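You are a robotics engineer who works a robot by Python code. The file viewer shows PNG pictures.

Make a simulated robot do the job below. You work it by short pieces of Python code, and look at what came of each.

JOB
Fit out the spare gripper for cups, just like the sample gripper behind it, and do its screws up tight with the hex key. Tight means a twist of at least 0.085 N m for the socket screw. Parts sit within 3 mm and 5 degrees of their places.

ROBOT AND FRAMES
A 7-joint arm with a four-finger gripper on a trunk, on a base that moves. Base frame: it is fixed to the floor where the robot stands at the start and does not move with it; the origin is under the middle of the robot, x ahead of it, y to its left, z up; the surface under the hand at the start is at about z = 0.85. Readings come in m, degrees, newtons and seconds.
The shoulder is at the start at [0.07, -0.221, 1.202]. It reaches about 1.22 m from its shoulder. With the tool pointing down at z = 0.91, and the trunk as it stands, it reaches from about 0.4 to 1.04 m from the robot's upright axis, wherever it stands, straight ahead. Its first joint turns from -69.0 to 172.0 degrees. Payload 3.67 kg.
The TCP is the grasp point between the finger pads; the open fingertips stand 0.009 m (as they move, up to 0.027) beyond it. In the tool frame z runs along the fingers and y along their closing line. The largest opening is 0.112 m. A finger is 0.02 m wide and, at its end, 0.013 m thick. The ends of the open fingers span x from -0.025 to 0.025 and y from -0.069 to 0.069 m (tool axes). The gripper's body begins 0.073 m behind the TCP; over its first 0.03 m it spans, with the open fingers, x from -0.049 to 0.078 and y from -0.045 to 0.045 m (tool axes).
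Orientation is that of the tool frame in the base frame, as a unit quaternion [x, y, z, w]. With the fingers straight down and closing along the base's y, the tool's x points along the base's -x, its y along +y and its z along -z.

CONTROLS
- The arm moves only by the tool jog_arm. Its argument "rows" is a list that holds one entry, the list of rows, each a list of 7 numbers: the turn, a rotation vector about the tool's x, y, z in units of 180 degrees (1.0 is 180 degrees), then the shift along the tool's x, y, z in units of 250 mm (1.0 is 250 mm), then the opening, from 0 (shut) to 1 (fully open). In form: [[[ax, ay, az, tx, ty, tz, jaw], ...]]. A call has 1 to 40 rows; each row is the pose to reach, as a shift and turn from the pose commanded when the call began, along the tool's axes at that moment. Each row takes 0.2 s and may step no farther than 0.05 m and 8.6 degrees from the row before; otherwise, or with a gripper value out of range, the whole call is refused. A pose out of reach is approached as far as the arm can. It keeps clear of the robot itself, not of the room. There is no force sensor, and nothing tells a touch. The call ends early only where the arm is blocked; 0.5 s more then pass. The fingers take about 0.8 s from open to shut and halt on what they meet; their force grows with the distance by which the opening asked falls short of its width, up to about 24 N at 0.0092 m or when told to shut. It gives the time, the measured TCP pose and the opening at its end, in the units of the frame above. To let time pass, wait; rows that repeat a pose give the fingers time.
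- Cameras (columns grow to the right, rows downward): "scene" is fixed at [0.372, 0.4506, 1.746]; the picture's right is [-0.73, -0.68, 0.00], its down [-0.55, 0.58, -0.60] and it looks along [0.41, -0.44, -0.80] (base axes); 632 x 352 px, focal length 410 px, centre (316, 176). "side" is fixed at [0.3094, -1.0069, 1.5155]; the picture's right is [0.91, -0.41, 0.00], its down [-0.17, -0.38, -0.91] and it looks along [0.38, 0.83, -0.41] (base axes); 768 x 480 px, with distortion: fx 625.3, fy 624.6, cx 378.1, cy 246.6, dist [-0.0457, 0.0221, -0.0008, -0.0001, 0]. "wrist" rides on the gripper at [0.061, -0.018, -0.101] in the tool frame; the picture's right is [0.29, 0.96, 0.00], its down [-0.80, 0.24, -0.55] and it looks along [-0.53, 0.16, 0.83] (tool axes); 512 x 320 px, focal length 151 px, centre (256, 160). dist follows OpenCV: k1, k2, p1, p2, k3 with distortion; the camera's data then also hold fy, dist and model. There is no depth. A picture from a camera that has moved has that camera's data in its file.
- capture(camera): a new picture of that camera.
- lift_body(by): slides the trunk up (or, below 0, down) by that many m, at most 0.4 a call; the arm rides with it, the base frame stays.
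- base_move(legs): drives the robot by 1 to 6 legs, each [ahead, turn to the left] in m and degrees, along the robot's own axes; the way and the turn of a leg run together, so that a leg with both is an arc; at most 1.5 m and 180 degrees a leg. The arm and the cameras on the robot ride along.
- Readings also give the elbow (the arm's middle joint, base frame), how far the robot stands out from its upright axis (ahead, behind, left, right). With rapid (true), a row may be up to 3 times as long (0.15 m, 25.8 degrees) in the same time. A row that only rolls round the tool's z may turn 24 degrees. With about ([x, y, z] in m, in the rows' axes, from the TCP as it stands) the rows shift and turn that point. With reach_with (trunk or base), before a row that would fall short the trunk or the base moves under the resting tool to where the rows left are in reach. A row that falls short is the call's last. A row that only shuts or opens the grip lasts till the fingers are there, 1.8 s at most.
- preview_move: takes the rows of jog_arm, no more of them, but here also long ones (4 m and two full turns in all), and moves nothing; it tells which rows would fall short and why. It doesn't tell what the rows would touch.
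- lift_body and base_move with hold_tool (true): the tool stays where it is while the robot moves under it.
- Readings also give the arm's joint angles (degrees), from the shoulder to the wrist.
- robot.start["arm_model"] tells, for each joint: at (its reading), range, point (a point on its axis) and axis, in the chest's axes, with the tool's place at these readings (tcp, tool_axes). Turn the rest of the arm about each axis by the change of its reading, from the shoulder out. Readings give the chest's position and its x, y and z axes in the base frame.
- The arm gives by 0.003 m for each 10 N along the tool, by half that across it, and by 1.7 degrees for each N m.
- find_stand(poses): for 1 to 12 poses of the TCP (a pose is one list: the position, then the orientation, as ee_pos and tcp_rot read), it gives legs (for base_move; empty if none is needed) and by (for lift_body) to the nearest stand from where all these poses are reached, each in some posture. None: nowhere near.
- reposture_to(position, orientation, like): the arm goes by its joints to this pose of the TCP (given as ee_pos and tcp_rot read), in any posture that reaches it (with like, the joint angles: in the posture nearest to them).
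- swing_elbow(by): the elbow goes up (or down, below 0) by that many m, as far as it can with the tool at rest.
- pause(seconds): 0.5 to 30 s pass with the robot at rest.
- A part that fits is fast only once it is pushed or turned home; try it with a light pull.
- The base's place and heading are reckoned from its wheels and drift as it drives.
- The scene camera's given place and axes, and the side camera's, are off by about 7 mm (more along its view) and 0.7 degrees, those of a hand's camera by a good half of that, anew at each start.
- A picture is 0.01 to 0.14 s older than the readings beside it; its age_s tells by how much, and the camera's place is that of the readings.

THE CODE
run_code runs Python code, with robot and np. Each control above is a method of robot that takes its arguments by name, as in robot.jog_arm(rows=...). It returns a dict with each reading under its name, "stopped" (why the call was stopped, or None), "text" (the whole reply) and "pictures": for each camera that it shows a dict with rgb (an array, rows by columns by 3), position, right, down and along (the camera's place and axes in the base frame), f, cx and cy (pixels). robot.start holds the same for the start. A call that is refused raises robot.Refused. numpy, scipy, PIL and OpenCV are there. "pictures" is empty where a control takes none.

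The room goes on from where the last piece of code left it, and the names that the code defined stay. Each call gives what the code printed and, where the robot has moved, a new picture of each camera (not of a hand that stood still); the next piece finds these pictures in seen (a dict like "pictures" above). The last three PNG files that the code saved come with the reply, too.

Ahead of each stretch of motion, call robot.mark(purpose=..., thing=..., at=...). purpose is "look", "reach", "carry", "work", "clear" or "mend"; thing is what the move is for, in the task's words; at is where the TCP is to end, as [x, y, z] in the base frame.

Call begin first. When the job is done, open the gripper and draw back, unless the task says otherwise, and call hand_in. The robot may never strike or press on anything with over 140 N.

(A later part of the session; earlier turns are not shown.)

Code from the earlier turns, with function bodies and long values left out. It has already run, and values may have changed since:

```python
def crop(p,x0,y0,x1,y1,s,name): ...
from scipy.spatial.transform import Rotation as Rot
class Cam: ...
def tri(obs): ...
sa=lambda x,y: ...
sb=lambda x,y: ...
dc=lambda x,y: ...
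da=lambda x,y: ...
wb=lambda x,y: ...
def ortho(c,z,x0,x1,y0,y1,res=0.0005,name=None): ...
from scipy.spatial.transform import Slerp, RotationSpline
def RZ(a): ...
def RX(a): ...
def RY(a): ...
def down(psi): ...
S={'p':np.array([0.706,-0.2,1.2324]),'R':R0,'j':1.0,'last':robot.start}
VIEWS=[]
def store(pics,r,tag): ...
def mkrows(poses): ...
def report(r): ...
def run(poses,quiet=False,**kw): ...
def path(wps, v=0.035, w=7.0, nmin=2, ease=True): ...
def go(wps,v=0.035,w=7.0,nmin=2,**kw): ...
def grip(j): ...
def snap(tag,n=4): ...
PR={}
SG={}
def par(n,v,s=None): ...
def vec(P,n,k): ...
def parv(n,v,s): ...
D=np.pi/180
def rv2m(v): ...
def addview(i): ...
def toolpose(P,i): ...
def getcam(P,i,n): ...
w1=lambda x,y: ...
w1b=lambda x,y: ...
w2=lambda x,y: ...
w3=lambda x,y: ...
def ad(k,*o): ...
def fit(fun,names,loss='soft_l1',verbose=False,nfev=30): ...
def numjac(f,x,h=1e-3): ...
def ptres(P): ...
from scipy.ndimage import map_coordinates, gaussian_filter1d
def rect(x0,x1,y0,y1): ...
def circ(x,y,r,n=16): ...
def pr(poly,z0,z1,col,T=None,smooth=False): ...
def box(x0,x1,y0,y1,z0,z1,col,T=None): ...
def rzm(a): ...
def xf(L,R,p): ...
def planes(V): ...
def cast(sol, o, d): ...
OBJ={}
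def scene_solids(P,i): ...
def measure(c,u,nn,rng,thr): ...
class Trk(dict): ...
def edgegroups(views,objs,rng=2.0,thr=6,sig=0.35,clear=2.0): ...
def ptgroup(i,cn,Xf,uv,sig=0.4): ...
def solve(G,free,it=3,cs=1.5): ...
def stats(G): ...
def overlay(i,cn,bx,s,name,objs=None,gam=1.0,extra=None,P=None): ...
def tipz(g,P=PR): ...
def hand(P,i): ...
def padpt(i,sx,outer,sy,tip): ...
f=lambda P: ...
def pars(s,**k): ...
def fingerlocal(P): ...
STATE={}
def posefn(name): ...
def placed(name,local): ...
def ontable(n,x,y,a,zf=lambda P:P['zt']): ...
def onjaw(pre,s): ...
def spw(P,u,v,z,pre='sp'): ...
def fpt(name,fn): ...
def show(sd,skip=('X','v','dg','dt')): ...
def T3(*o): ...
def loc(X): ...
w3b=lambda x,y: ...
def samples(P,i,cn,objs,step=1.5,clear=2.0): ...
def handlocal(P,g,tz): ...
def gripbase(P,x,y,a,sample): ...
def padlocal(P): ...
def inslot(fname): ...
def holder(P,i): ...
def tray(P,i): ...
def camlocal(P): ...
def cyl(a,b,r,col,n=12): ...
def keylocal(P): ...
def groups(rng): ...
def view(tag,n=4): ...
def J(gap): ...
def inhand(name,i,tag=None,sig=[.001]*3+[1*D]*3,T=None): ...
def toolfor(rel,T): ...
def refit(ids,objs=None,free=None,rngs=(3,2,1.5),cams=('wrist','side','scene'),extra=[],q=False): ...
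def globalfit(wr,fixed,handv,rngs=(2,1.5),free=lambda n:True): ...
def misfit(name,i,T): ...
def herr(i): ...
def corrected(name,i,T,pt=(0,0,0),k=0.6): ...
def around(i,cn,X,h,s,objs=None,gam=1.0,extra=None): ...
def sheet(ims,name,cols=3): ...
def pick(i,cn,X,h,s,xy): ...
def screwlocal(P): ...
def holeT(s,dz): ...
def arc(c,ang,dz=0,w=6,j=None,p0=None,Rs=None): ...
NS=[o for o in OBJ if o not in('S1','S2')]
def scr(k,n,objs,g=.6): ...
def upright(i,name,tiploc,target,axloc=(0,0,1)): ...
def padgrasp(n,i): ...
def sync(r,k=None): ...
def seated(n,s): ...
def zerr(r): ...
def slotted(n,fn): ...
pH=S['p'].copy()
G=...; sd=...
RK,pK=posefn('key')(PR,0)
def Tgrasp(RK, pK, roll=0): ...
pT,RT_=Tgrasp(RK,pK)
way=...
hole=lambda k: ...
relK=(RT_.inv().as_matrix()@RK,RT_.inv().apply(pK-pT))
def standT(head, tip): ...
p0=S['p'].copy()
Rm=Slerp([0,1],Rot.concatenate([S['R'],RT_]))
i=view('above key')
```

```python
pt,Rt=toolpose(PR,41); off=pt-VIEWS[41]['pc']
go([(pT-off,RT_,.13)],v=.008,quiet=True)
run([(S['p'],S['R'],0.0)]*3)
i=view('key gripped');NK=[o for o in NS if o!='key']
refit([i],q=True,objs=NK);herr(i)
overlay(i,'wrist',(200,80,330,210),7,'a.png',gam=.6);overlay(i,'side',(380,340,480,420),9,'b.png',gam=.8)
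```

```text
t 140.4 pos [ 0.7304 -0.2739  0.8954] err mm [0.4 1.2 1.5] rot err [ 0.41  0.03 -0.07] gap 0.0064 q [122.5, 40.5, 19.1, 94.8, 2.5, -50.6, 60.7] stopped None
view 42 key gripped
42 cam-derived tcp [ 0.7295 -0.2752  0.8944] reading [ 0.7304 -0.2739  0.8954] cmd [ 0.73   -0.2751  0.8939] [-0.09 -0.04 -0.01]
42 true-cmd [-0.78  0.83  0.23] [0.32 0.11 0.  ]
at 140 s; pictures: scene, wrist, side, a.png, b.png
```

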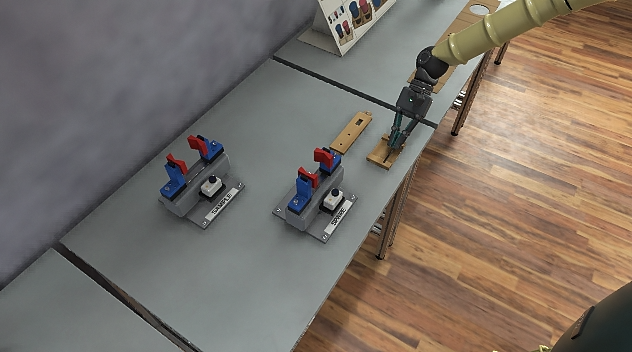

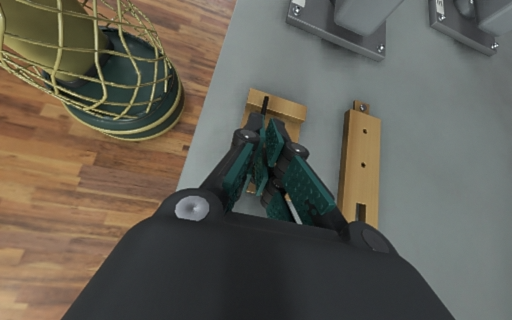

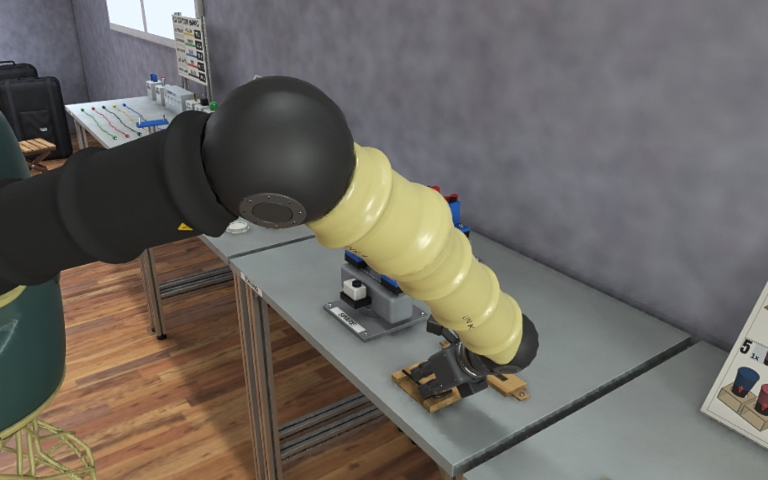

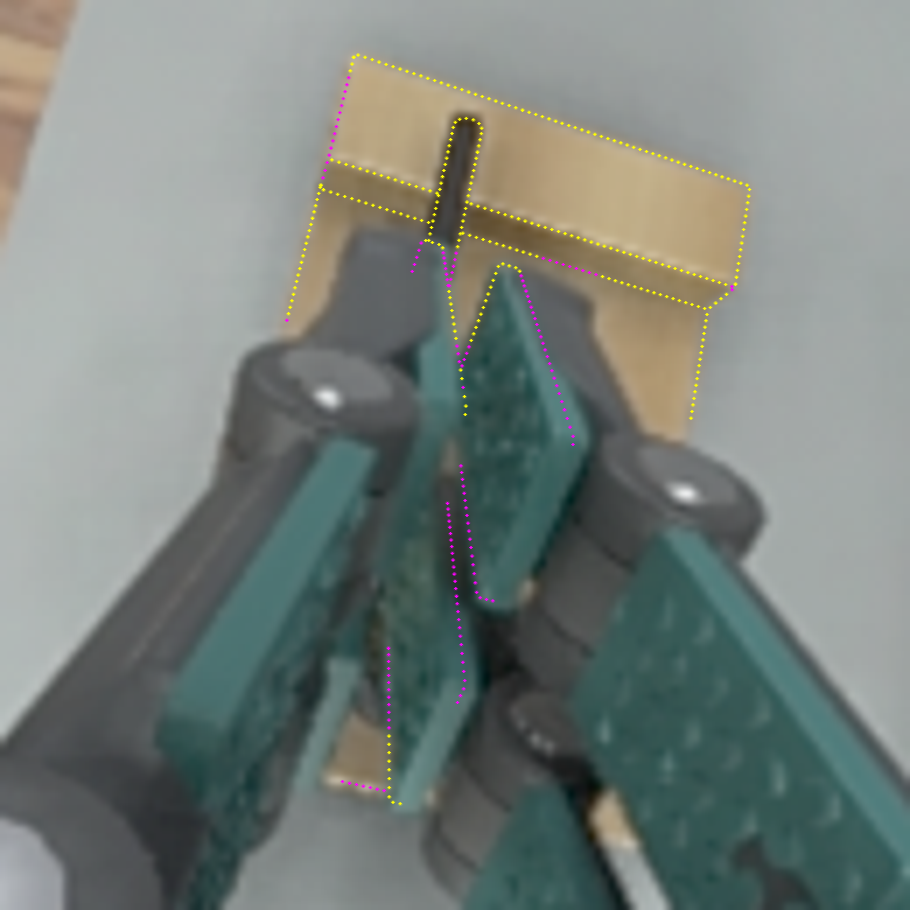

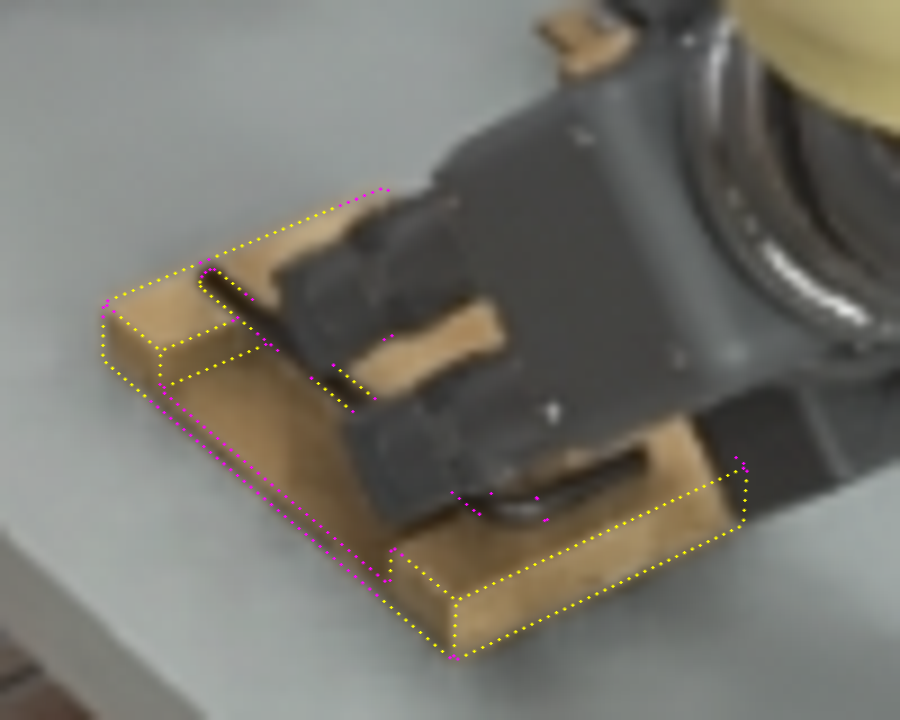

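```python
hK=inhand('key',42,sig=[.001]*3+[1.5*D]*3)
robot.mark(purpose='carry',thing='hex key',at=list(toolfor(hK.rel(PR),standT(140,hole(2)))[0]))
go([(S['p']+[0,0,.02],None,0)],v=.006)
i=view('key lifted')
refit([i],q=True,objs=NK);herr(i)
overlay(i,'wrist',(200,80,330,210),6,'a.png',gam=.6);overlay(i,'side',(380,330,480,410),9,'b.png',gam=.8,objs=['key']);overlay(i,'scene',(360,110,430,180),10,'c.png',gam=.8,objs=['key'])
```

```text
t 142.0 pos [ 0.7293 -0.2736  0.9128] err mm [-0.7  1.5 -1.1] rot err [ 0.41  0.03 -0.07] gap 0.0064 q [124.5, 40.4, 18.4, 95.3, 2.6, -51.4, 61.6] stopped None
view 43 key lifted
43 cam-derived tcp [ 0.73   -0.2754  0.9134] reading [ 0.7293 -0.2736  0.9128] cmd [ 0.73   -0.2751  0.9139] [-0.06 -0.    0.04]
43 true-cmd [-0.11  1.57 -0.72] [ 0.24  0.08 -0.07]
at 142 s; pictures: scene, wrist, side, a.png, b.png, c.png
```

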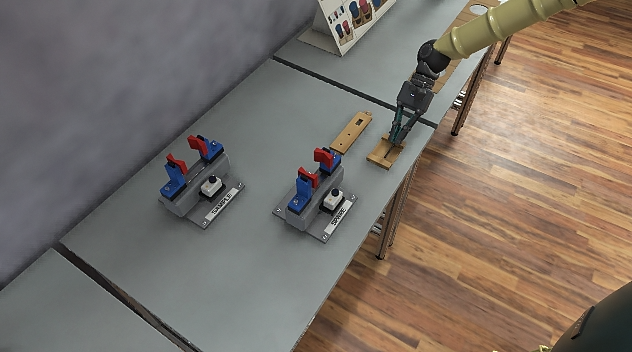

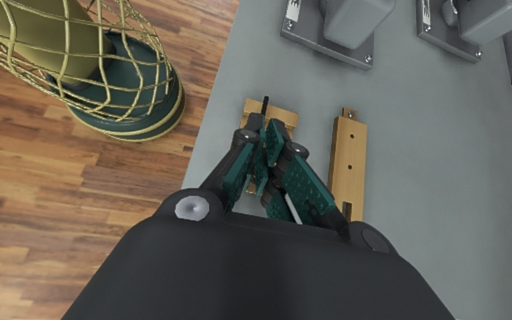

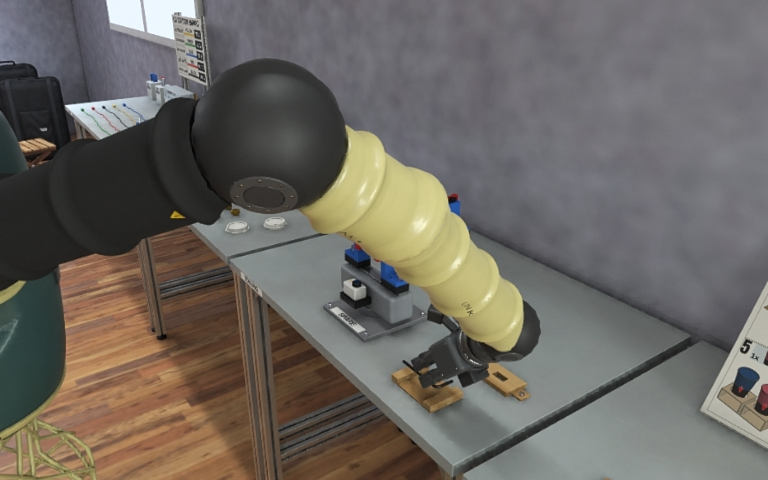

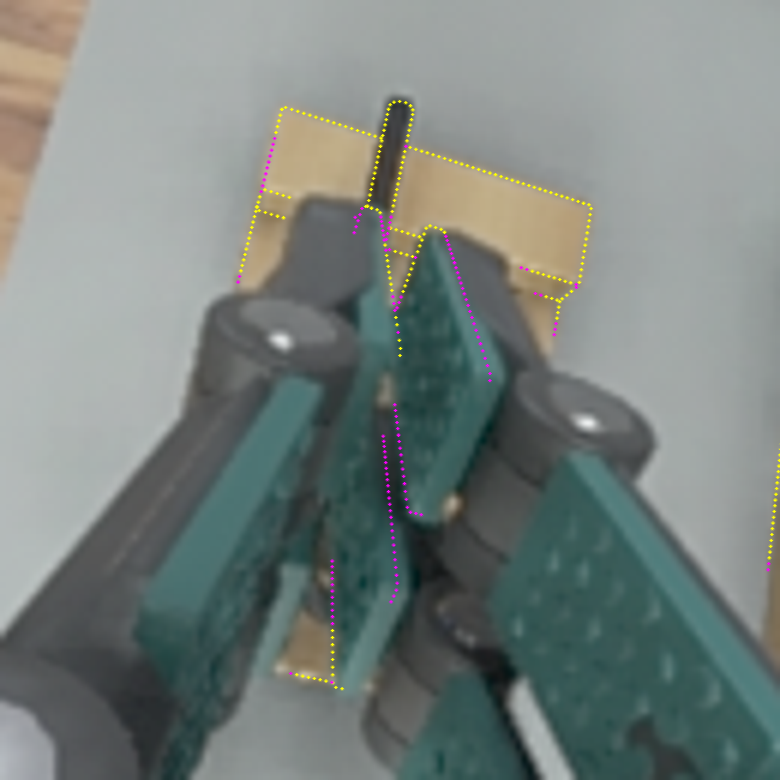

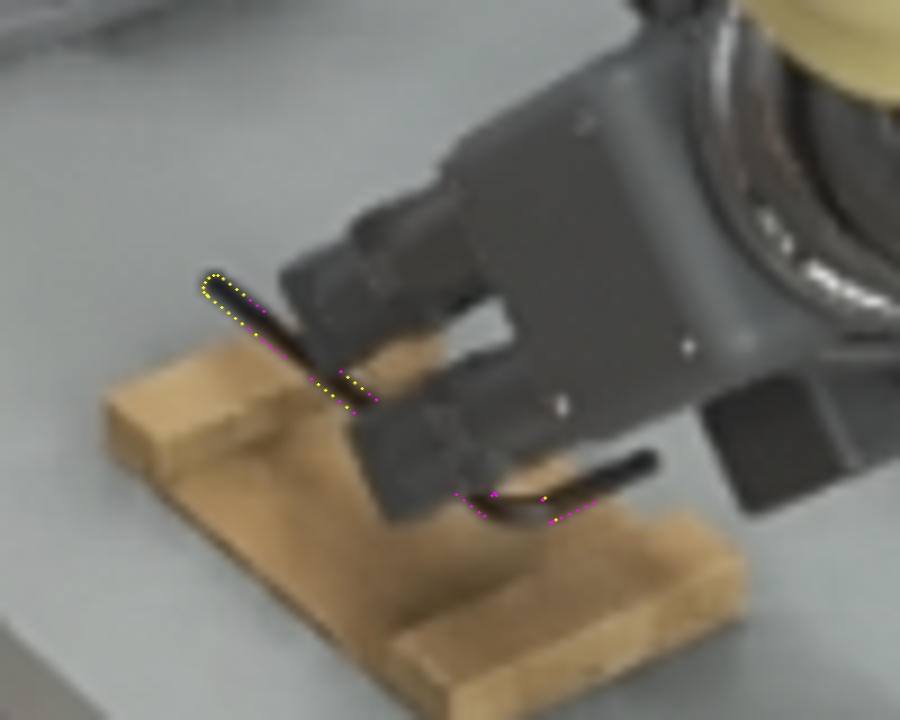

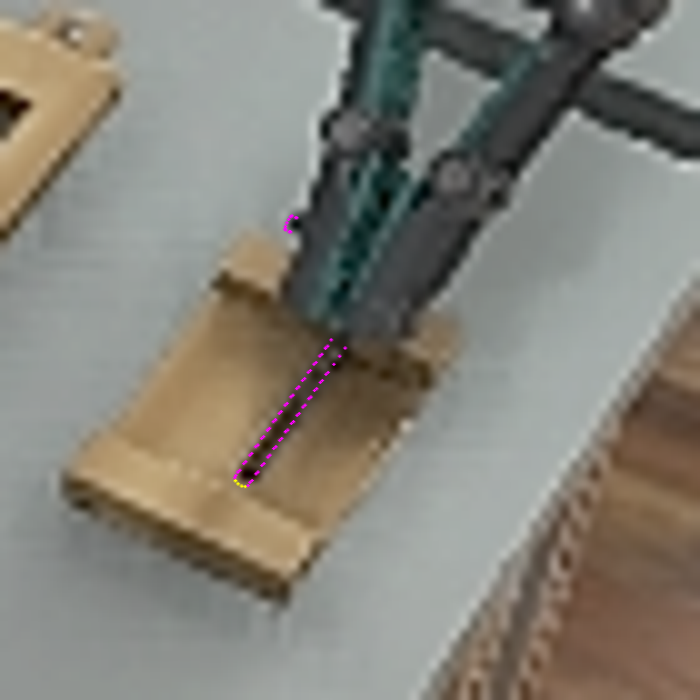

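```python
refit([42,43],q=True,objs=NS,rngs=(2,1.5));print(vec(PR,'ihkey42_',6))
p,R=toolfor(hK.rel(PR),standT(140,hole(2)))
p0=S['p'].copy(); Rm=Slerp([0,1],Rot.concatenate([S['R'],R])); print(np.degrees((S['R'].inv()*R).as_rotvec()))
r=go([(p0+[.01,.003,.035],Rm([.12])[0],0),((p0+p)/2+[0.01,0,.055],Rm([.6])[0],0),(p+[0,0,.025],Rm([.97])[0],0),(p+[0,0,.006],R,0)],v=.02,w=7)
i=view('key over hole')
refit([i],q=True,objs=NS,rngs=(3,2,1.5));herr(i);print(vec(PR,'ihkey42_',6))
def keytip(i):
    R,p=posefn('key')(PR,i); return p+R@[0,PR['kL'],0],R[:,1]
t,d=keytip(i);print('tip off',loc(t)-loc(hole(2)),d)
sheet([around(i,'wrist',t,22,10,['key'],gam=.7,extra=[hole(2),hole(1)]),around(i,'side',t+[0,0,.03],22,10,['key'],extra=[hole(2)]),around(i,'scene',t+[0,0,.03],22,10,['key'],extra=[hole(2)])],'a.png')
```

```text
[ 0.0001 -0.0006 -0.0004 -0.0007  0.0123 -0.0006]
[  -0.4442  -45.9136 -137.6447]
t 147.7 pos [ 0.8382 -0.2412  0.9371] err mm [ 0.   1.3 -0.6] rot err [ 0.23  0.21 -0.02] gap 0.0064 q [116.3, 50.7, 41.2, 101.7, -53.5, -16.6, -29.7] stopped None
view 44 key over hole
44 cam-derived tcp [ 0.8383 -0.2423  0.9359] reading [ 0.8382 -0.2412  0.9371] cmd [ 0.8382 -0.2425  0.9377] [ 0.1  -0.13 -0.  ]
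44 true-cmd [-0.77  1.14 -0.93] [ 0.29  0.16 -0.2 ]
[ 0.0001 -0.0004  0.0011  0.0011  0.0088  0.0009]
tip off [0.0003 0.0026 0.0041] [-0.0003  0.0076 -1.    ]
at 148 s; pictures: scene, wrist, side, a.png
```

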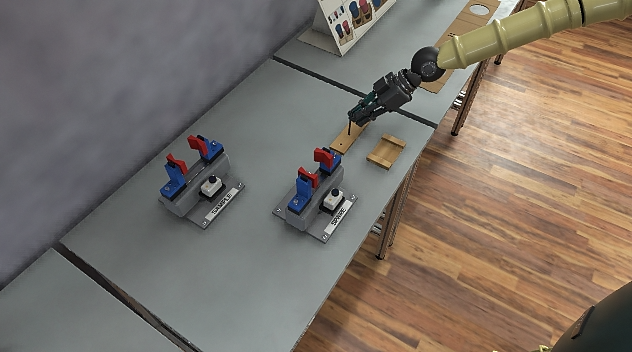

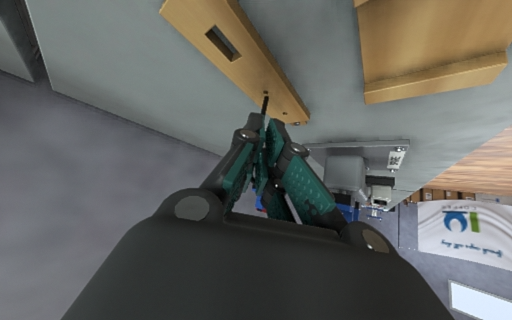

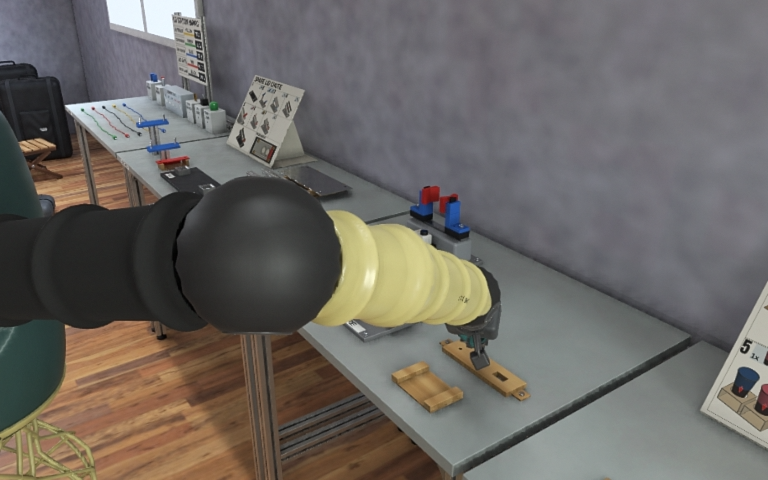

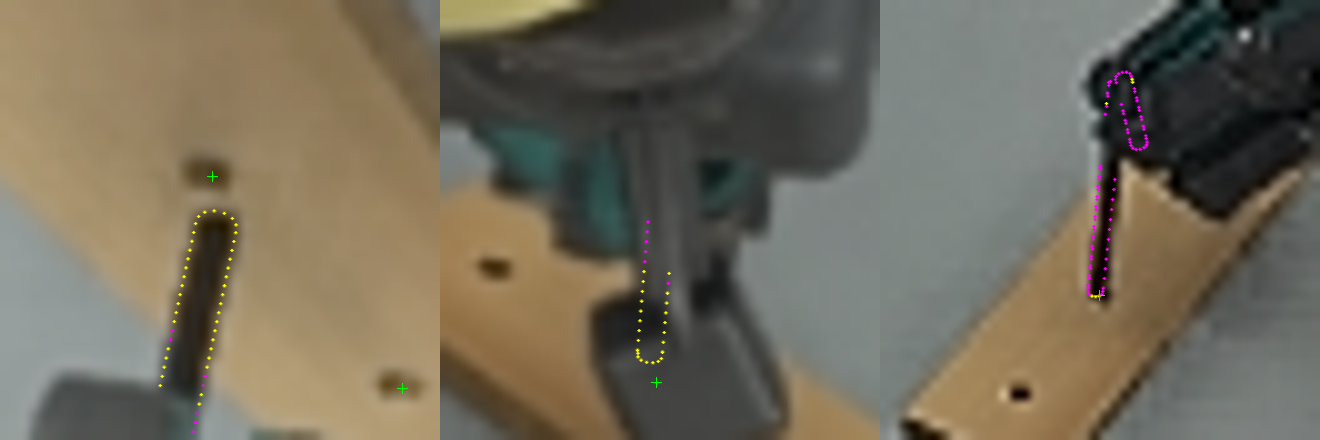

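```python
pars(.001,h1u=.0498,h1v=PR['sv1'],h2u=.0498,h2v=PR['sv2'],hhr=.0029)
def holder(P,i):
    L=[box(P['hu0'],P['hu1'],P['hv0'],P['hv1'],0,P['hh'],'w'),box(.037,.063,-.372,-.168,0,.003,'_t')]
    if i>16: L.append(pr(circ(P['h1u'],P['h1v'],P['hhr']),P['hh'],P['hh']+2e-5,'h'))
    if i>22: L.append(pr(circ(P['h2u'],P['h2v'],P['hhr']),P['hh'],P['hh']+2e-5,'h'))
    return xf(L,rzm(P['spa']),spw(P,0,0,0))
OBJ['holder']=holder
for rng in(1.5,1.5):
    G=edgegroups([(21,'wrist'),(22,'wrist'),(39,'wrist'),(40,'wrist'),(41,'wrist'),(42,'wrist'),(43,'wrist'),(44,'wrist'),(39,'side'),(43,'scene')],['holder'],rng,clear=1.2)
    sd=solve(G,lambda n:n in('h1u','h1v','h2u','h2v','hhr'))
show(sd)
hole=lambda k:spw(PR,PR[f'h{k}u'],PR[f'h{k}v'],PR['hh'])
def sampleim(c,q):
    if not hasattr(c,'_g'):
        from scipy.ndimage import spline_filter
        c._g=spline_filter(c.rgb.astype(np.float32).mean(2),3)
    return map_coordinates(c._g,[q[...,1]-.5,q[...,0]-.5],order=3,prefilter=False,mode='nearest')
def ridge(i,cn,sig=.3,legs=(0,1),verbose=False):
    # centre line of the dark key, and the end of its long leg
    c=getcam(PR,i,cn); R,p=posefn('key')(PR,i)
    Lc=[np.array([0,y,0]) for y in np.arange(.012,PR['kL']-.003,.002) if 0 in legs]+[np.array([x,0,0]) for x in np.arange(.012,PR['kS']-.003,.002) if 1 in legs]
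    Lc=np.array(Lc); Dc=np.where(Lc[:,[1]]>0,[0,1.,0],[1.,0,0]); X=Lc@R.T+p; u=c.proj(X); tg=c.proj(X+Dc@R.T*1e-4)-u; tg/=np.linalg.norm(tg,axis=1,keepdims=True); nn=np.c_[-tg[:,1],tg[:,0]]
    dist=np.linalg.norm(X-c.pos,axis=1); hw=.0023*c.f/((X-c.pos)@c.R[:,2]); W=hw+2.0
    sol=[s for s in scene_solids(PR,i) if s[0]=='hand']; ok=(u>5).all(1)&(u<np.array(c.rgb.shape[1::-1])-5).all(1)
    for o in(-1,0,1): ok&=cast(sol,c.pos,c.ray(u+nn*(o*W)[:,None]))[0]>1.5 if cn=='wrist' else cast(sol,c.pos,c.ray(u+nn*(o*W)[:,None]))[0]>5
    if cn=='wrist': ok&=u[:,1]<200
    out=[];keep=[]
    for k in np.where(ok)[0]:
        e=0
        for it in range(4):
            s=e+np.linspace(-W[k],W[k],41); g=sampleim(c,u[k]+s[:,None]*nn[k]); a,b=g[:3].mean(),g[-3:].mean(); lo=g[12:29].min()
            if min(a,b)-lo<22: e=None;break
            j=12+g[12:29].argmin(); l=j; r_=j
            tl=(a+lo)/2;tr=(b+lo)/2
            while l>0 and g[l]<tl: l-=1
            while r_<40 and g[r_]<tr: r_+=1
            sl=np.interp(tl,[g[l+1],g[l]],[s[l+1],s[l]]); sr=np.interp(tr,[g[r_-1],g[r_]],[s[r_-1],s[r_]]); e=(sl+sr)/2
        if e is not None and abs(e)<3 and abs((sr-sl)-2*hw[k])<1.6: keep.append(k);out.append((e,(sr-sl)/2/hw[k]*4.6))
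    if not keep: return []
    keep=np.array(keep);out=np.array(out);m=u[keep]+nn[keep]*out[:,[0]];n=nn[keep];L=Lc[keep]
    if verbose: print(i,cn,len(keep),'offsets',out[:,0].round(1),'width',np.median(out[:,1]).round(2))
    def f(P):
        R,p=posefn('key')(P,i); return np.sum((getcam(P,i,cn).proj(L@R.T+p)-m)*n,1)/sig
    f.w=1/sig;f.tag=(i,cn,'ridge');return [f]
for i,c in[(42,'side'),(43,'side'),(43,'scene'),(43,'wrist'),(44,'wrist'),(44,'scene')]: ridge(i,c,verbose=True)
for k in range(6): SG[f'ihkey42_{k}']=[.0005,.0007,.0005,.5*D,.5*D,.5*D][k]
for it in range(2):
    G=sum([ridge(i,c) for i in(42,43,44) for c in('wrist','side','scene')],[])+edgegroups([(42,'wrist'),(43,'wrist'),(44,'wrist')],['key'],1.5,sig=.6)
    sd=solve(G,lambda n:n.startswith('ihkey42'))
show(sd);stats(G);i=44
t,d=keytip(i);print('tip off',loc(t)-loc(hole(2)),d)
sheet([around(i,'wrist',t,14,16,['key','holder'],gam=.7),around(i,'scene',t+[0,0,.02],14,16,['key','holder'])],'a.png',2)
```

```text
h1u 49.91±0.06 | h1v -209.63±0.06 | h2u 49.92±0.08 | h2v -254.75±0.08 | hhr 2.87±0.04
42 side 8 offsets [0.4 0.4 0.3 0.1 0.4 0.3 0.3 0.3] width 4.57
43 side 6 offsets [0.4 0.3 0.3 0.5 0.4 0.4] width 4.4
43 scene 22 offsets [-1.1 -0.9  0.1  0.1 -0.2  0.3  0.2  0.1  0.  -0.1 -0.1  0.   0.  -0.   0.1  0.1  0.1  0.2  0.1 -0.1 -0.  -0. ] width 4.59
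43 wrist 9 offsets [ 0.  -0.1 -0.2  0.1 -0.1 -0.2  0.1 -0.1 -0. ] width 4.98
44 wrist 9 offsets [ 0.1 -0.  -0.1  0.1 -0.1 -0.1  0.1 -0.   0.1] width 4.82
44 scene 20 offsets [-0.4 -0.5 -0.5 -0.4 -0.5 -0.5 -0.5 -0.4 -0.4 -0.3 -0.3 -0.2 -0.2 -0.3 -0.3 -0.3 -0.3 -0.3 -0.3 -0.3] width 4.37
ihkey42_0 0.29±0.32 | ihkey42_1 -0.47±0.33 | ihkey42_2 -0.21±0.29 | ihkey42_3 0.96±6.81 | ihkey42_4 8.42±5.01 | ihkey42_5 -0.96±6.83
42wr:ridge n8 0.07; 42si:ridge n8 0.01; 42sc:ridge n19 0.08; 43wr:ridge n9 0.07; 43si:ridge n7 0.10; 43sc:ridge n20 0.07; 44wr:ridge n9 0.09; 44si:ridge n1 0.66; 44sc:ridge n19 0.10; 42wr:key n31 0.22; 43wr:key n31 0.22; 44wr:key n29 0.16
tip off [-0.0006  0.002   0.0049] [ 0.0008  0.0071 -1.    ]
at 148 s; pictures: a.png
```

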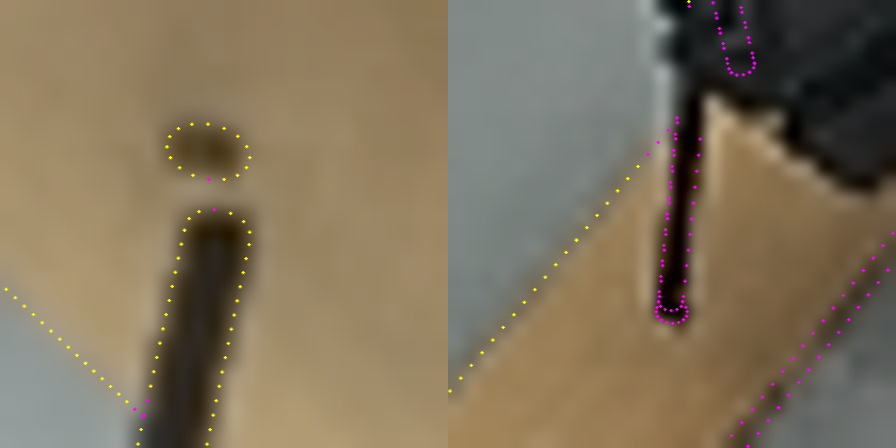

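```python
pc=S['p']+hole(2)-t
z0=zerr(S['last'])
r=go([(pc+[0,0,.002],None,0),(pc+[0,0,-.0025],None,0)],v=.002)
i=view('key in hole');refit([i],q=True,objs=NK);herr(i)
t,d=keytip(i);print('tip off',loc(t)-loc(hole(2)),d);ridge(i,'wrist',verbose=True);ridge(i,'scene',verbose=True)
sheet([around(i,'wrist',t,14,16,['key','holder'],gam=.7),around(i,'scene',t+[0,0,.02],14,16,['key','holder'])],'a.png',2)
```

```text
t 149.3 pos [ 0.8379 -0.2416  0.9297] err mm [-1.2  2.8 -0.6] rot err [ 0.23  0.21 -0.02] gap 0.0064 q [115.6, 50.8, 41.4, 101.5, -53.4, -16.3, -30.2] stopped None
view 45 key in hole
45 cam-derived tcp [ 0.8393 -0.2439  0.93  ] reading [ 0.8379 -0.2416  0.9297] cmd [ 0.8391 -0.2444  0.9303] [ 0.14 -0.09  0.01]
45 true-cmd [-1.    1.9   0.07] [ 0.28  0.08 -0.24]
tip off [ 0.      0.0007 -0.0015] [ 0.0022  0.0069 -1.    ]
45 wrist 9 offsets [ 0.1 -0.  -0.1  0.1 -0.1 -0.1  0.1 -0.1 -0.1] width 4.83
45 scene 19 offsets [-0.2 -0.2 -0.1 -0.1 -0.2 -0.2 -0.1 -0.1 -0.1 -0.1  0.   0.   0.  -0.  -0.  -0.  -0.  -0.  -0.1] width 4.33
at 149 s; pictures: scene, wrist, side, a.png
```

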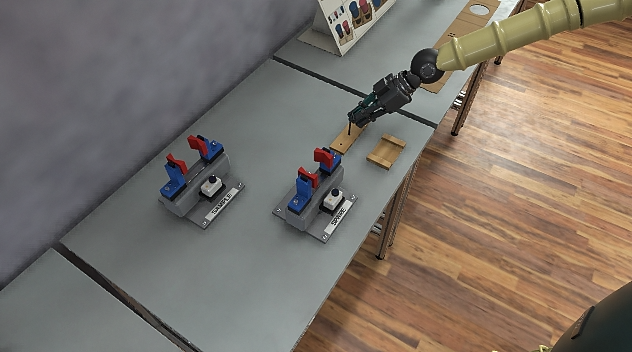

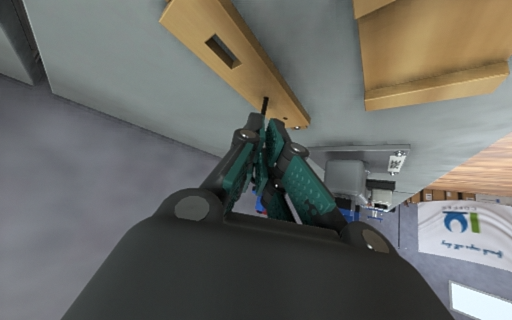

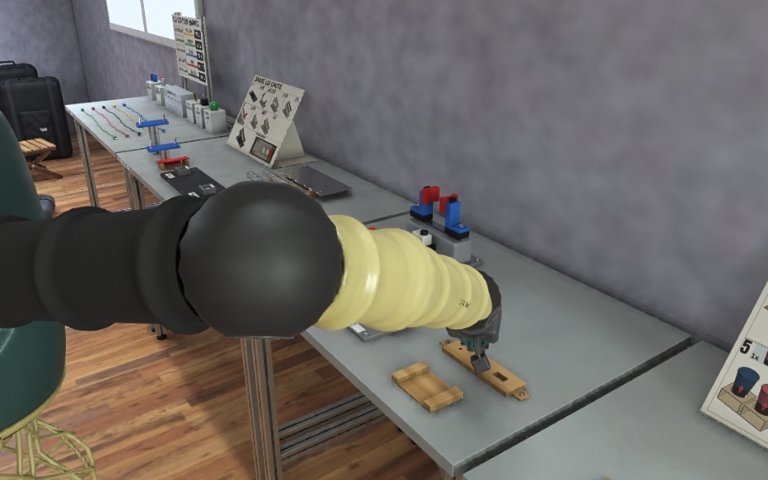

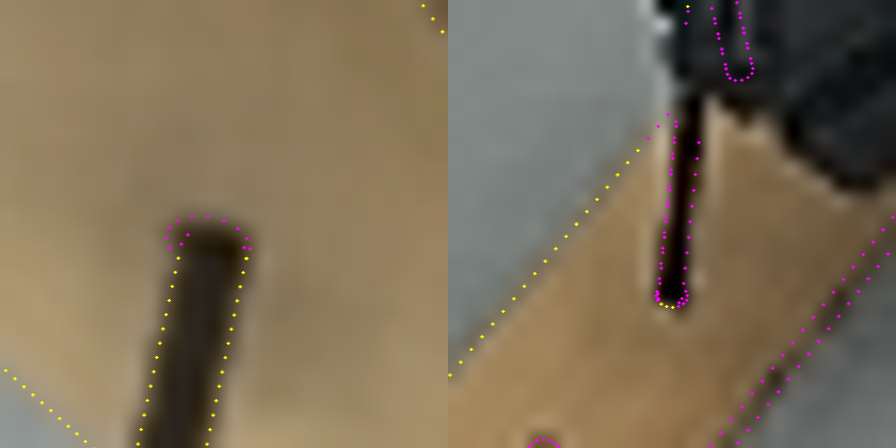

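```python
d=rzm(PR['spa'])@[0,-.0006,0]
r=go([(S['p']+d+[0,0,-.003],None,0)],v=.002)
if zerr(r)-z0<0.0015: r=go([(S['p']+[0,0,-.006],None,0)],v=.002)
i=view('key in hole');refit([i],q=True,objs=NK);herr(i)
t,d=keytip(i);print('tip off',loc(t)-loc(hole(2)),d);ridge(i,'wrist',verbose=True);ridge(i,'scene',verbose=True)
sheet([around(i,'wrist',t+[0,0,.008],14,16,['key','holder'],gam=.7),around(i,'scene',t+[0,0,.03],14,16,['key','holder'])],'a.png',2)
```

```text
t 150.5 pos [ 0.8391 -0.2432  0.927 ] err mm [-0.1  1.8 -0.3] rot err [ 0.34 -0.02 -0.02] gap 0.0064 q [115.3, 50.9, 41.5, 101.5, -53.5, -16.0, -30.4] stopped None
t 151.9 pos [ 0.8387 -0.2433  0.922 ] err mm [-0.5  1.7  0.7] rot err [-0.03 -0.08 -0.02] gap 0.0064 q [115.2, 50.5, 41.0, 101.3, -53.7, -15.5, -30.3] stopped None
view 46 key in hole
46 cam-derived tcp [ 0.8388 -0.2438  0.9225] reading [ 0.8387 -0.2433  0.922 ] cmd [ 0.8392 -0.245   0.9213] [ 0.   -0.03 -0.08]
46 true-cmd [-0.79  1.14  1.09] [-0.04  0.13 -0.26]
tip off [-0.     -0.001  -0.0096] [ 0.0014  0.0014 -1.    ]
46 wrist 7 offsets [ 0.2  0.  -0.   0.2 -0.  -0.   0.1] width 4.86
46 scene 19 offsets [ 0.   0.  -0.  -0.1 -0.1 -0.   0.   0.1  0.2  0.3  0.2  0.2  0.2  0.1  0.2  0.2  0.1 -0.1 -0.5] width 4.38
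at 152 s; pictures: scene, wrist, side, a.png
```

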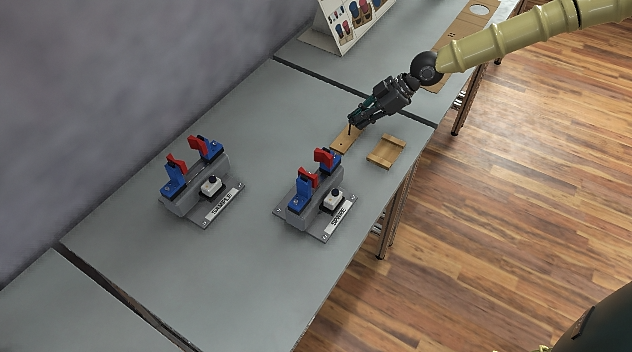

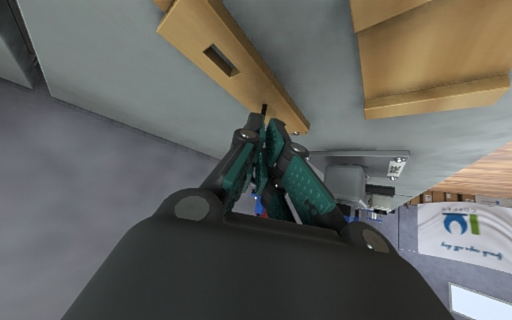

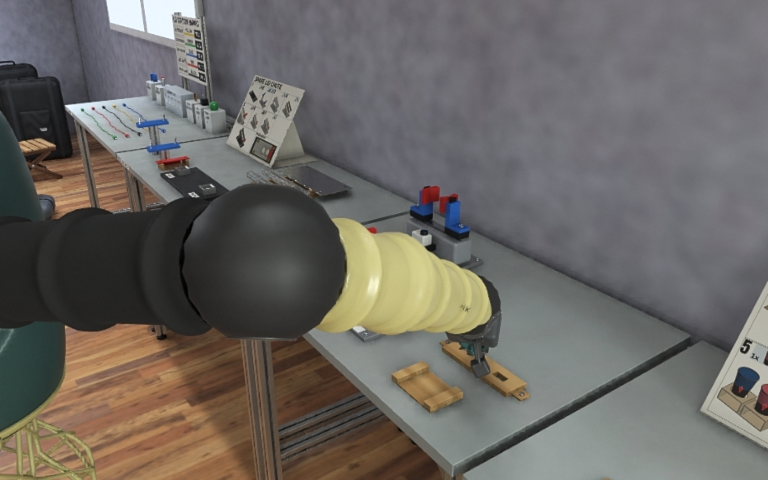

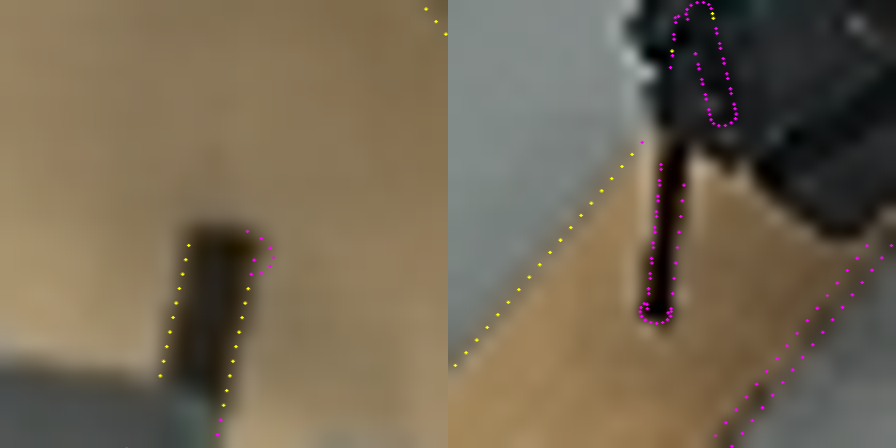

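```python
robot.mark(purpose='clear',thing='hex key stood in the holder for a regrip',at=list(S['p']))
pStand,RStand=S['p'].copy(),S['R']
r=run([(S['p']+[0,0,.0005],S['R'],j) for j in(.09,.16,.24,.32,.32)])
i=view('key standing');refit([i],q=True,objs=NK);herr(i)
sheet([around(i,'wrist',t+[0,0,.04],50,5,[],gam=.7),around(i,'scene',t+[0,0,.05],25,10,[],gam=.7)],'a.png',2)
```

```text
t 154.5 pos [ 0.8389 -0.2418  0.9222] err mm [-0.3  3.2  0.4] rot err [ 0.1  -0.25 -0.15] gap 0.0359 q [115.0, 50.7, 41.2, 101.3, -53.6, -15.5, -30.5] stopped None
view 47 key standing
47 cam-derived tcp [ 0.8386 -0.2424  0.9222] reading [ 0.8389 -0.2418  0.9222] cmd [ 0.8392 -0.245   0.9218] [0.12 0.24 0.03]
47 true-cmd [-0.94  1.58 -0.74] [ 0.23 -0.15 -0.3 ]
at 155 s; pictures: scene, wrist, side, a.png
```

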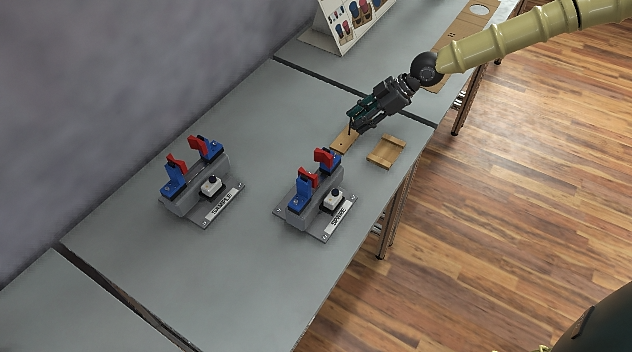

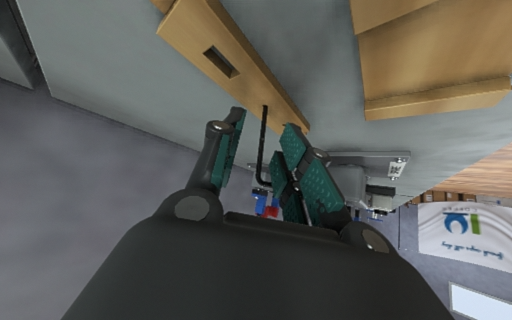

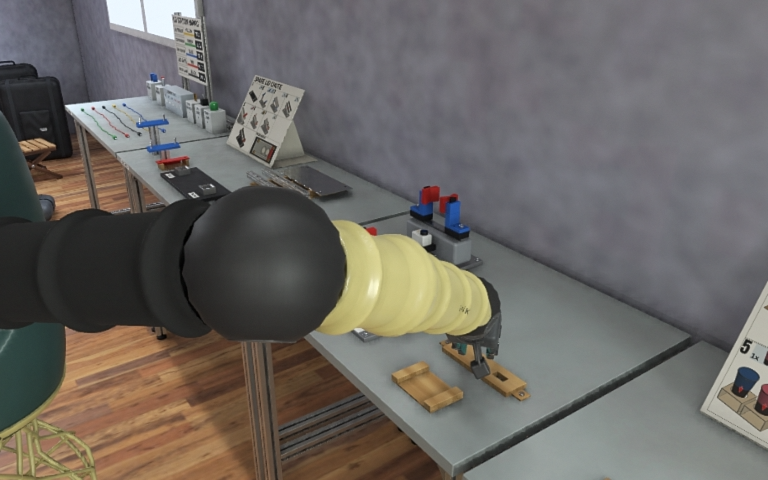

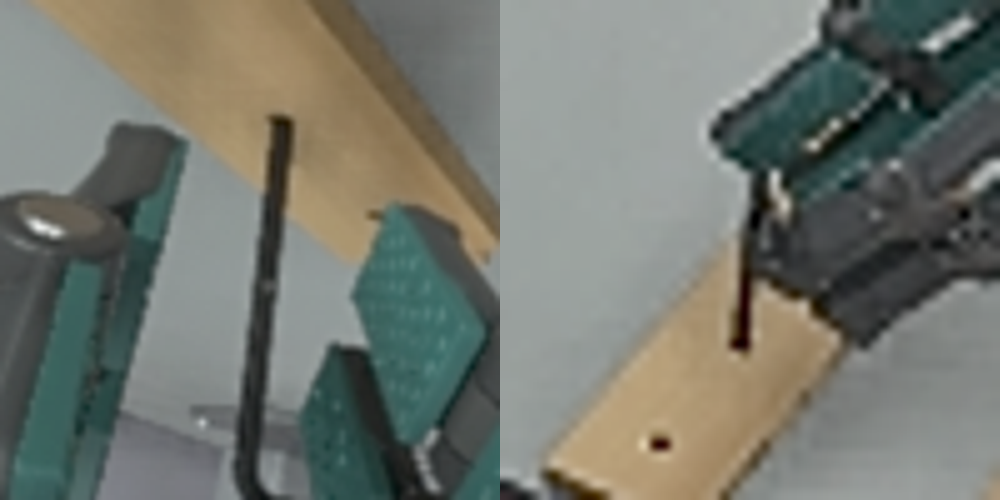

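```python
def standing(tag,i,head):
    parv(tag,[0,0,0,0,0,0],[.0007,.0007,.0005,.15,.15,.2]); R_,p_=standT(head,hole(2)-[0,0,.0097]); tip=hole(2)-[0,0,.0097]
    def f(P,k):
        d=vec(P,tag,6); R=rv2m(d[3:])@R_; return R,tip+d[:3]-R@[0,P['kL'],0]
    STATE['key'].append((i,f))
standing('st1_',47,140)
PR['st1_3']=-4*D*np.sin(140*D);PR['st1_4']=4*D*np.cos(140*D)
p0=S['p'].copy(); zt=S['R'].apply([0,0,1])
RK,pK=posefn('key')(PR,47); Rg=down(140); pg=pK-Rg.apply([.018,0,.006])
robot.mark(purpose='reach',thing='hex key, by its top',at=list(pg))
Rm=Slerp([0,1],Rot.concatenate([S['R'],Rg]))
r=go([(p0-zt*.035,None,.32),(p0-zt*.05+[0,0,.035],Rm([.3])[0],.3),(pg+[-.006,-.014,.056],Rm([.85])[0],.25),(pg+[0,0,.04],Rg,.22)],v=.02,w=7.5)
i=view('above standing key');refit([i],q=True,objs=NK);herr(i)
for rng in(4,3,2,1.5):
    G=edgegroups([(47,'wrist'),(i,'wrist')],['key'],rng,sig=.6)+sum([ridge(k,c) for k in(47,i) for c in('side','scene')],[])
    sd=solve(G,lambda n:n.startswith('st1_'))
show(sd);stats(G)
t,d=keytip(i)
sheet([around(i,'wrist',t+[0,0,.06],40,6,['key'],gam=.7),around(i,'side',t+[0,0,.05],30,8,['key']),around(i,'scene',t+[0,0,.05],30,8,['key'])],'a.png')
```

```text
t 158.3 pos [ 0.8381 -0.2031  0.9892] err mm [0.3 2.7 1.2] rot err [-0.18  0.19 -0.24] gap 0.0252 q [116.9, 33.1, 49.9, 88.4, -65.2, -68.2, -97.4] stopped None
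view 48 above standing key
48 cam-derived tcp [ 0.836  -0.2041  0.988 ] reading [ 0.8381 -0.2031  0.9892] cmd [ 0.8378 -0.2058  0.988 ] [-0.06 -0.06  0.03]
48 true-cmd [-1.07  1.77  0.7 ] [-0.02  0.02 -0.4 ]
st1_0 0.36±0.14 | st1_1 -0.22±0.20 | st1_2 -0.04±0.17 | st1_3 -72.06±3.88 | st1_4 -68.08±2.96 | st1_5 0.64±9.46
47wr:key n87 0.24; 48wr:key n73 0.10; 47si:ridge n1 1.57; 47sc:ridge n16 0.09; 48si:ridge n43 0.07; 48sc:ridge n24 0.08
at 158 s; pictures: scene, wrist, side, a.png
```

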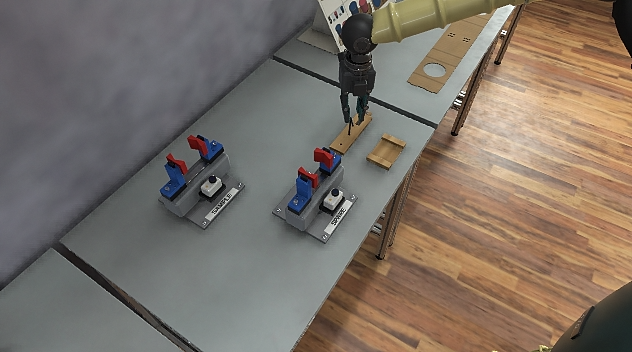

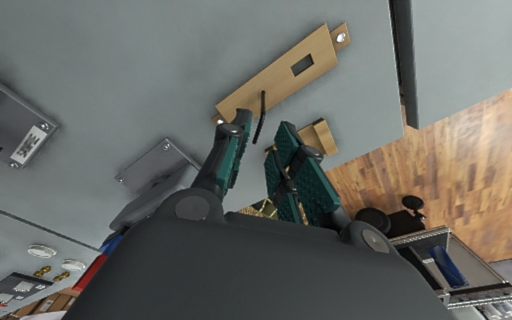

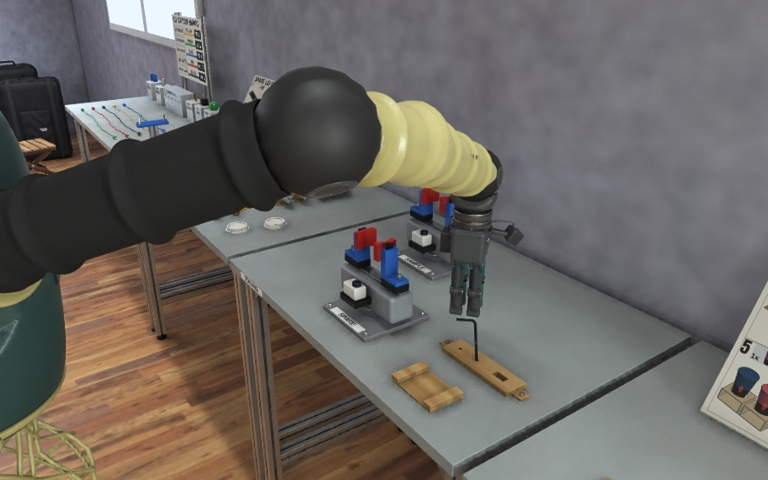

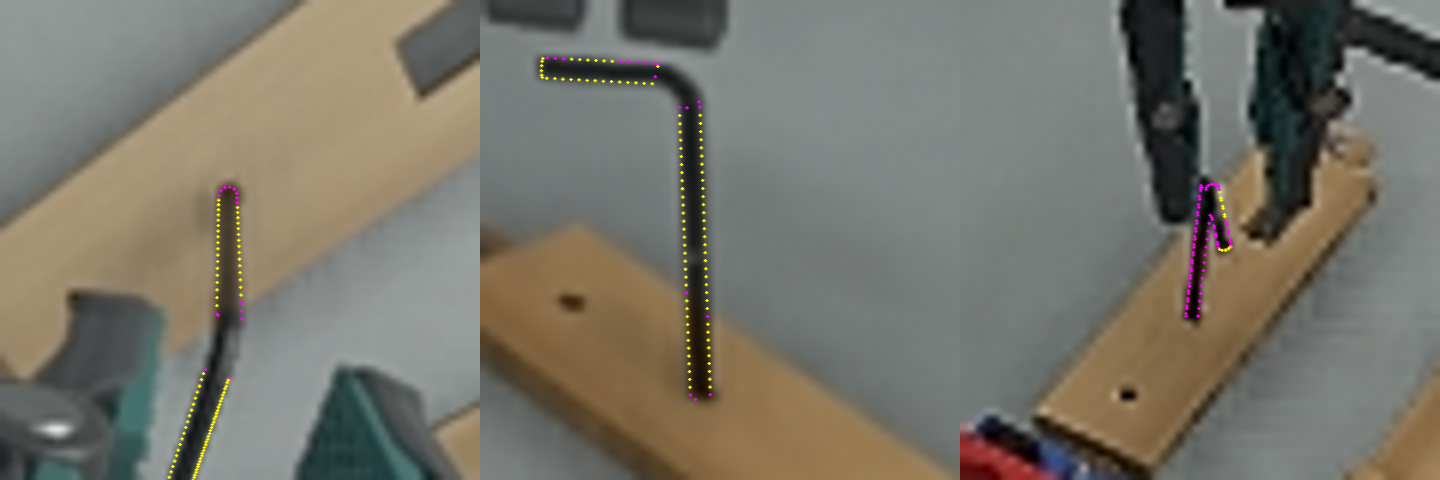

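```python
RK,pK=posefn('key')(PR,48); xt=-RK[:,0]; zt=RK[:,1]; Rg=Rot.from_matrix(np.c_[xt,np.cross(zt,xt),zt]); pg=pK-Rg.apply([.018,0,.006])
pt,Rt=toolpose(PR,48); off=pt-VIEWS[48]['pc']
go([(pg-off-zt*.022,Rg,.18),(pg-off,Rg,.14)],v=.01,w=4,quiet=True)
run([(S['p'],S['R'],0.0)]*3)
i=view('key regripped');refit([i],q=True,objs=NK);herr(i)
hK=inhand('key',i,sig=[.001]*3+[1.5*D]*3)
robot.mark(purpose='carry',thing='hex key',at=list(holeT(-1,.011)[1]+[0,0,.098]))
go([(S['p']-zt*.016,None,0)],v=.006)
i=view('key drawn');refit([i],q=True,objs=NK);herr(i)
def keyfit(ids,tag,cams=('wrist','side','scene')):
    for rng in(2.5,1.5):
        G=edgegroups([(k,'wrist') for k in ids],['key'],rng,sig=.6)+sum([ridge(k,c) for k in ids for c in cams],[])
        sd=solve(G,lambda n:n.startswith(tag))
    show(sd);stats(G)
keyfit([49,50],'ihkey49')
a,b=hK.rel(PR);print(b,a[:,1],b+a[:,1]*PR['kL'])
t,d=keytip(i)
sheet([around(i,'wrist',t+[0,0,.02],24,10,['key'],gam=.7),around(i,'side',t+[0,0,.05],30,8,['key']),around(i,'scene',t+[0,0,.05],30,8,['key'])],'a.png')
```

```text
t 161.3 pos [ 0.8374 -0.2025  0.9462] err mm [-0.1  2.4  1. ] rot err [0.17 0.1  0.3 ] gap 0.0051 q [116.0, 31.6, 46.8, 91.0, -71.9, -63.2, -92.5] stopped None
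view 49 key regripped
49 cam-derived tcp [ 0.8374 -0.2028  0.9442] reading [ 0.8374 -0.2025  0.9462] cmd [ 0.8375 -0.2049  0.9452] [ 0.07 -0.06 -0.04]
49 true-cmd [-0.85  1.76  0.56] [ 0.13 -0.09 -0.02]
t 162.7 pos [ 0.8369 -0.2027  0.9612] err mm [0.4 1.  0.1] rot err [ 0.13 -0.    0.31] gap 0.0051 q [116.8, 32.0, 47.5, 91.3, -71.6, -64.3, -92.6] stopped None
view 50 key drawn
50 cam-derived tcp [ 0.8375 -0.2033  0.9604] reading [ 0.8369 -0.2027  0.9612] cmd [ 0.8365 -0.2037  0.9611] [ 0.07 -0.04 -0.23]
50 true-cmd [-0.22  1.46  0.61] [ 0.15 -0.09 -0.04]
ihkey49_0 0.32±0.24 | ihkey49_1 0.06±0.25 | ihkey49_2 -0.15±0.48 | ihkey49_3 5.35±3.86 | ihkey49_4 -1.33±3.89 | ihkey49_5 -0.47±25.32
49wr:key n18 0.18; 50wr:key n23 0.17; 49wr:ridge n20 0.23; 49si:ridge n28 0.04; 49sc:ridge n4 0.19; 50wr:ridge n20 0.19; 50si:ridge n30 0.03; 50sc:ridge n5 0.05
[0.0182 0.0002 0.0057] [-0.001  -0.0026  1.    ] [ 0.0181 -0.      0.0977]
at 163 s; pictures: scene, wrist, side, a.png
```

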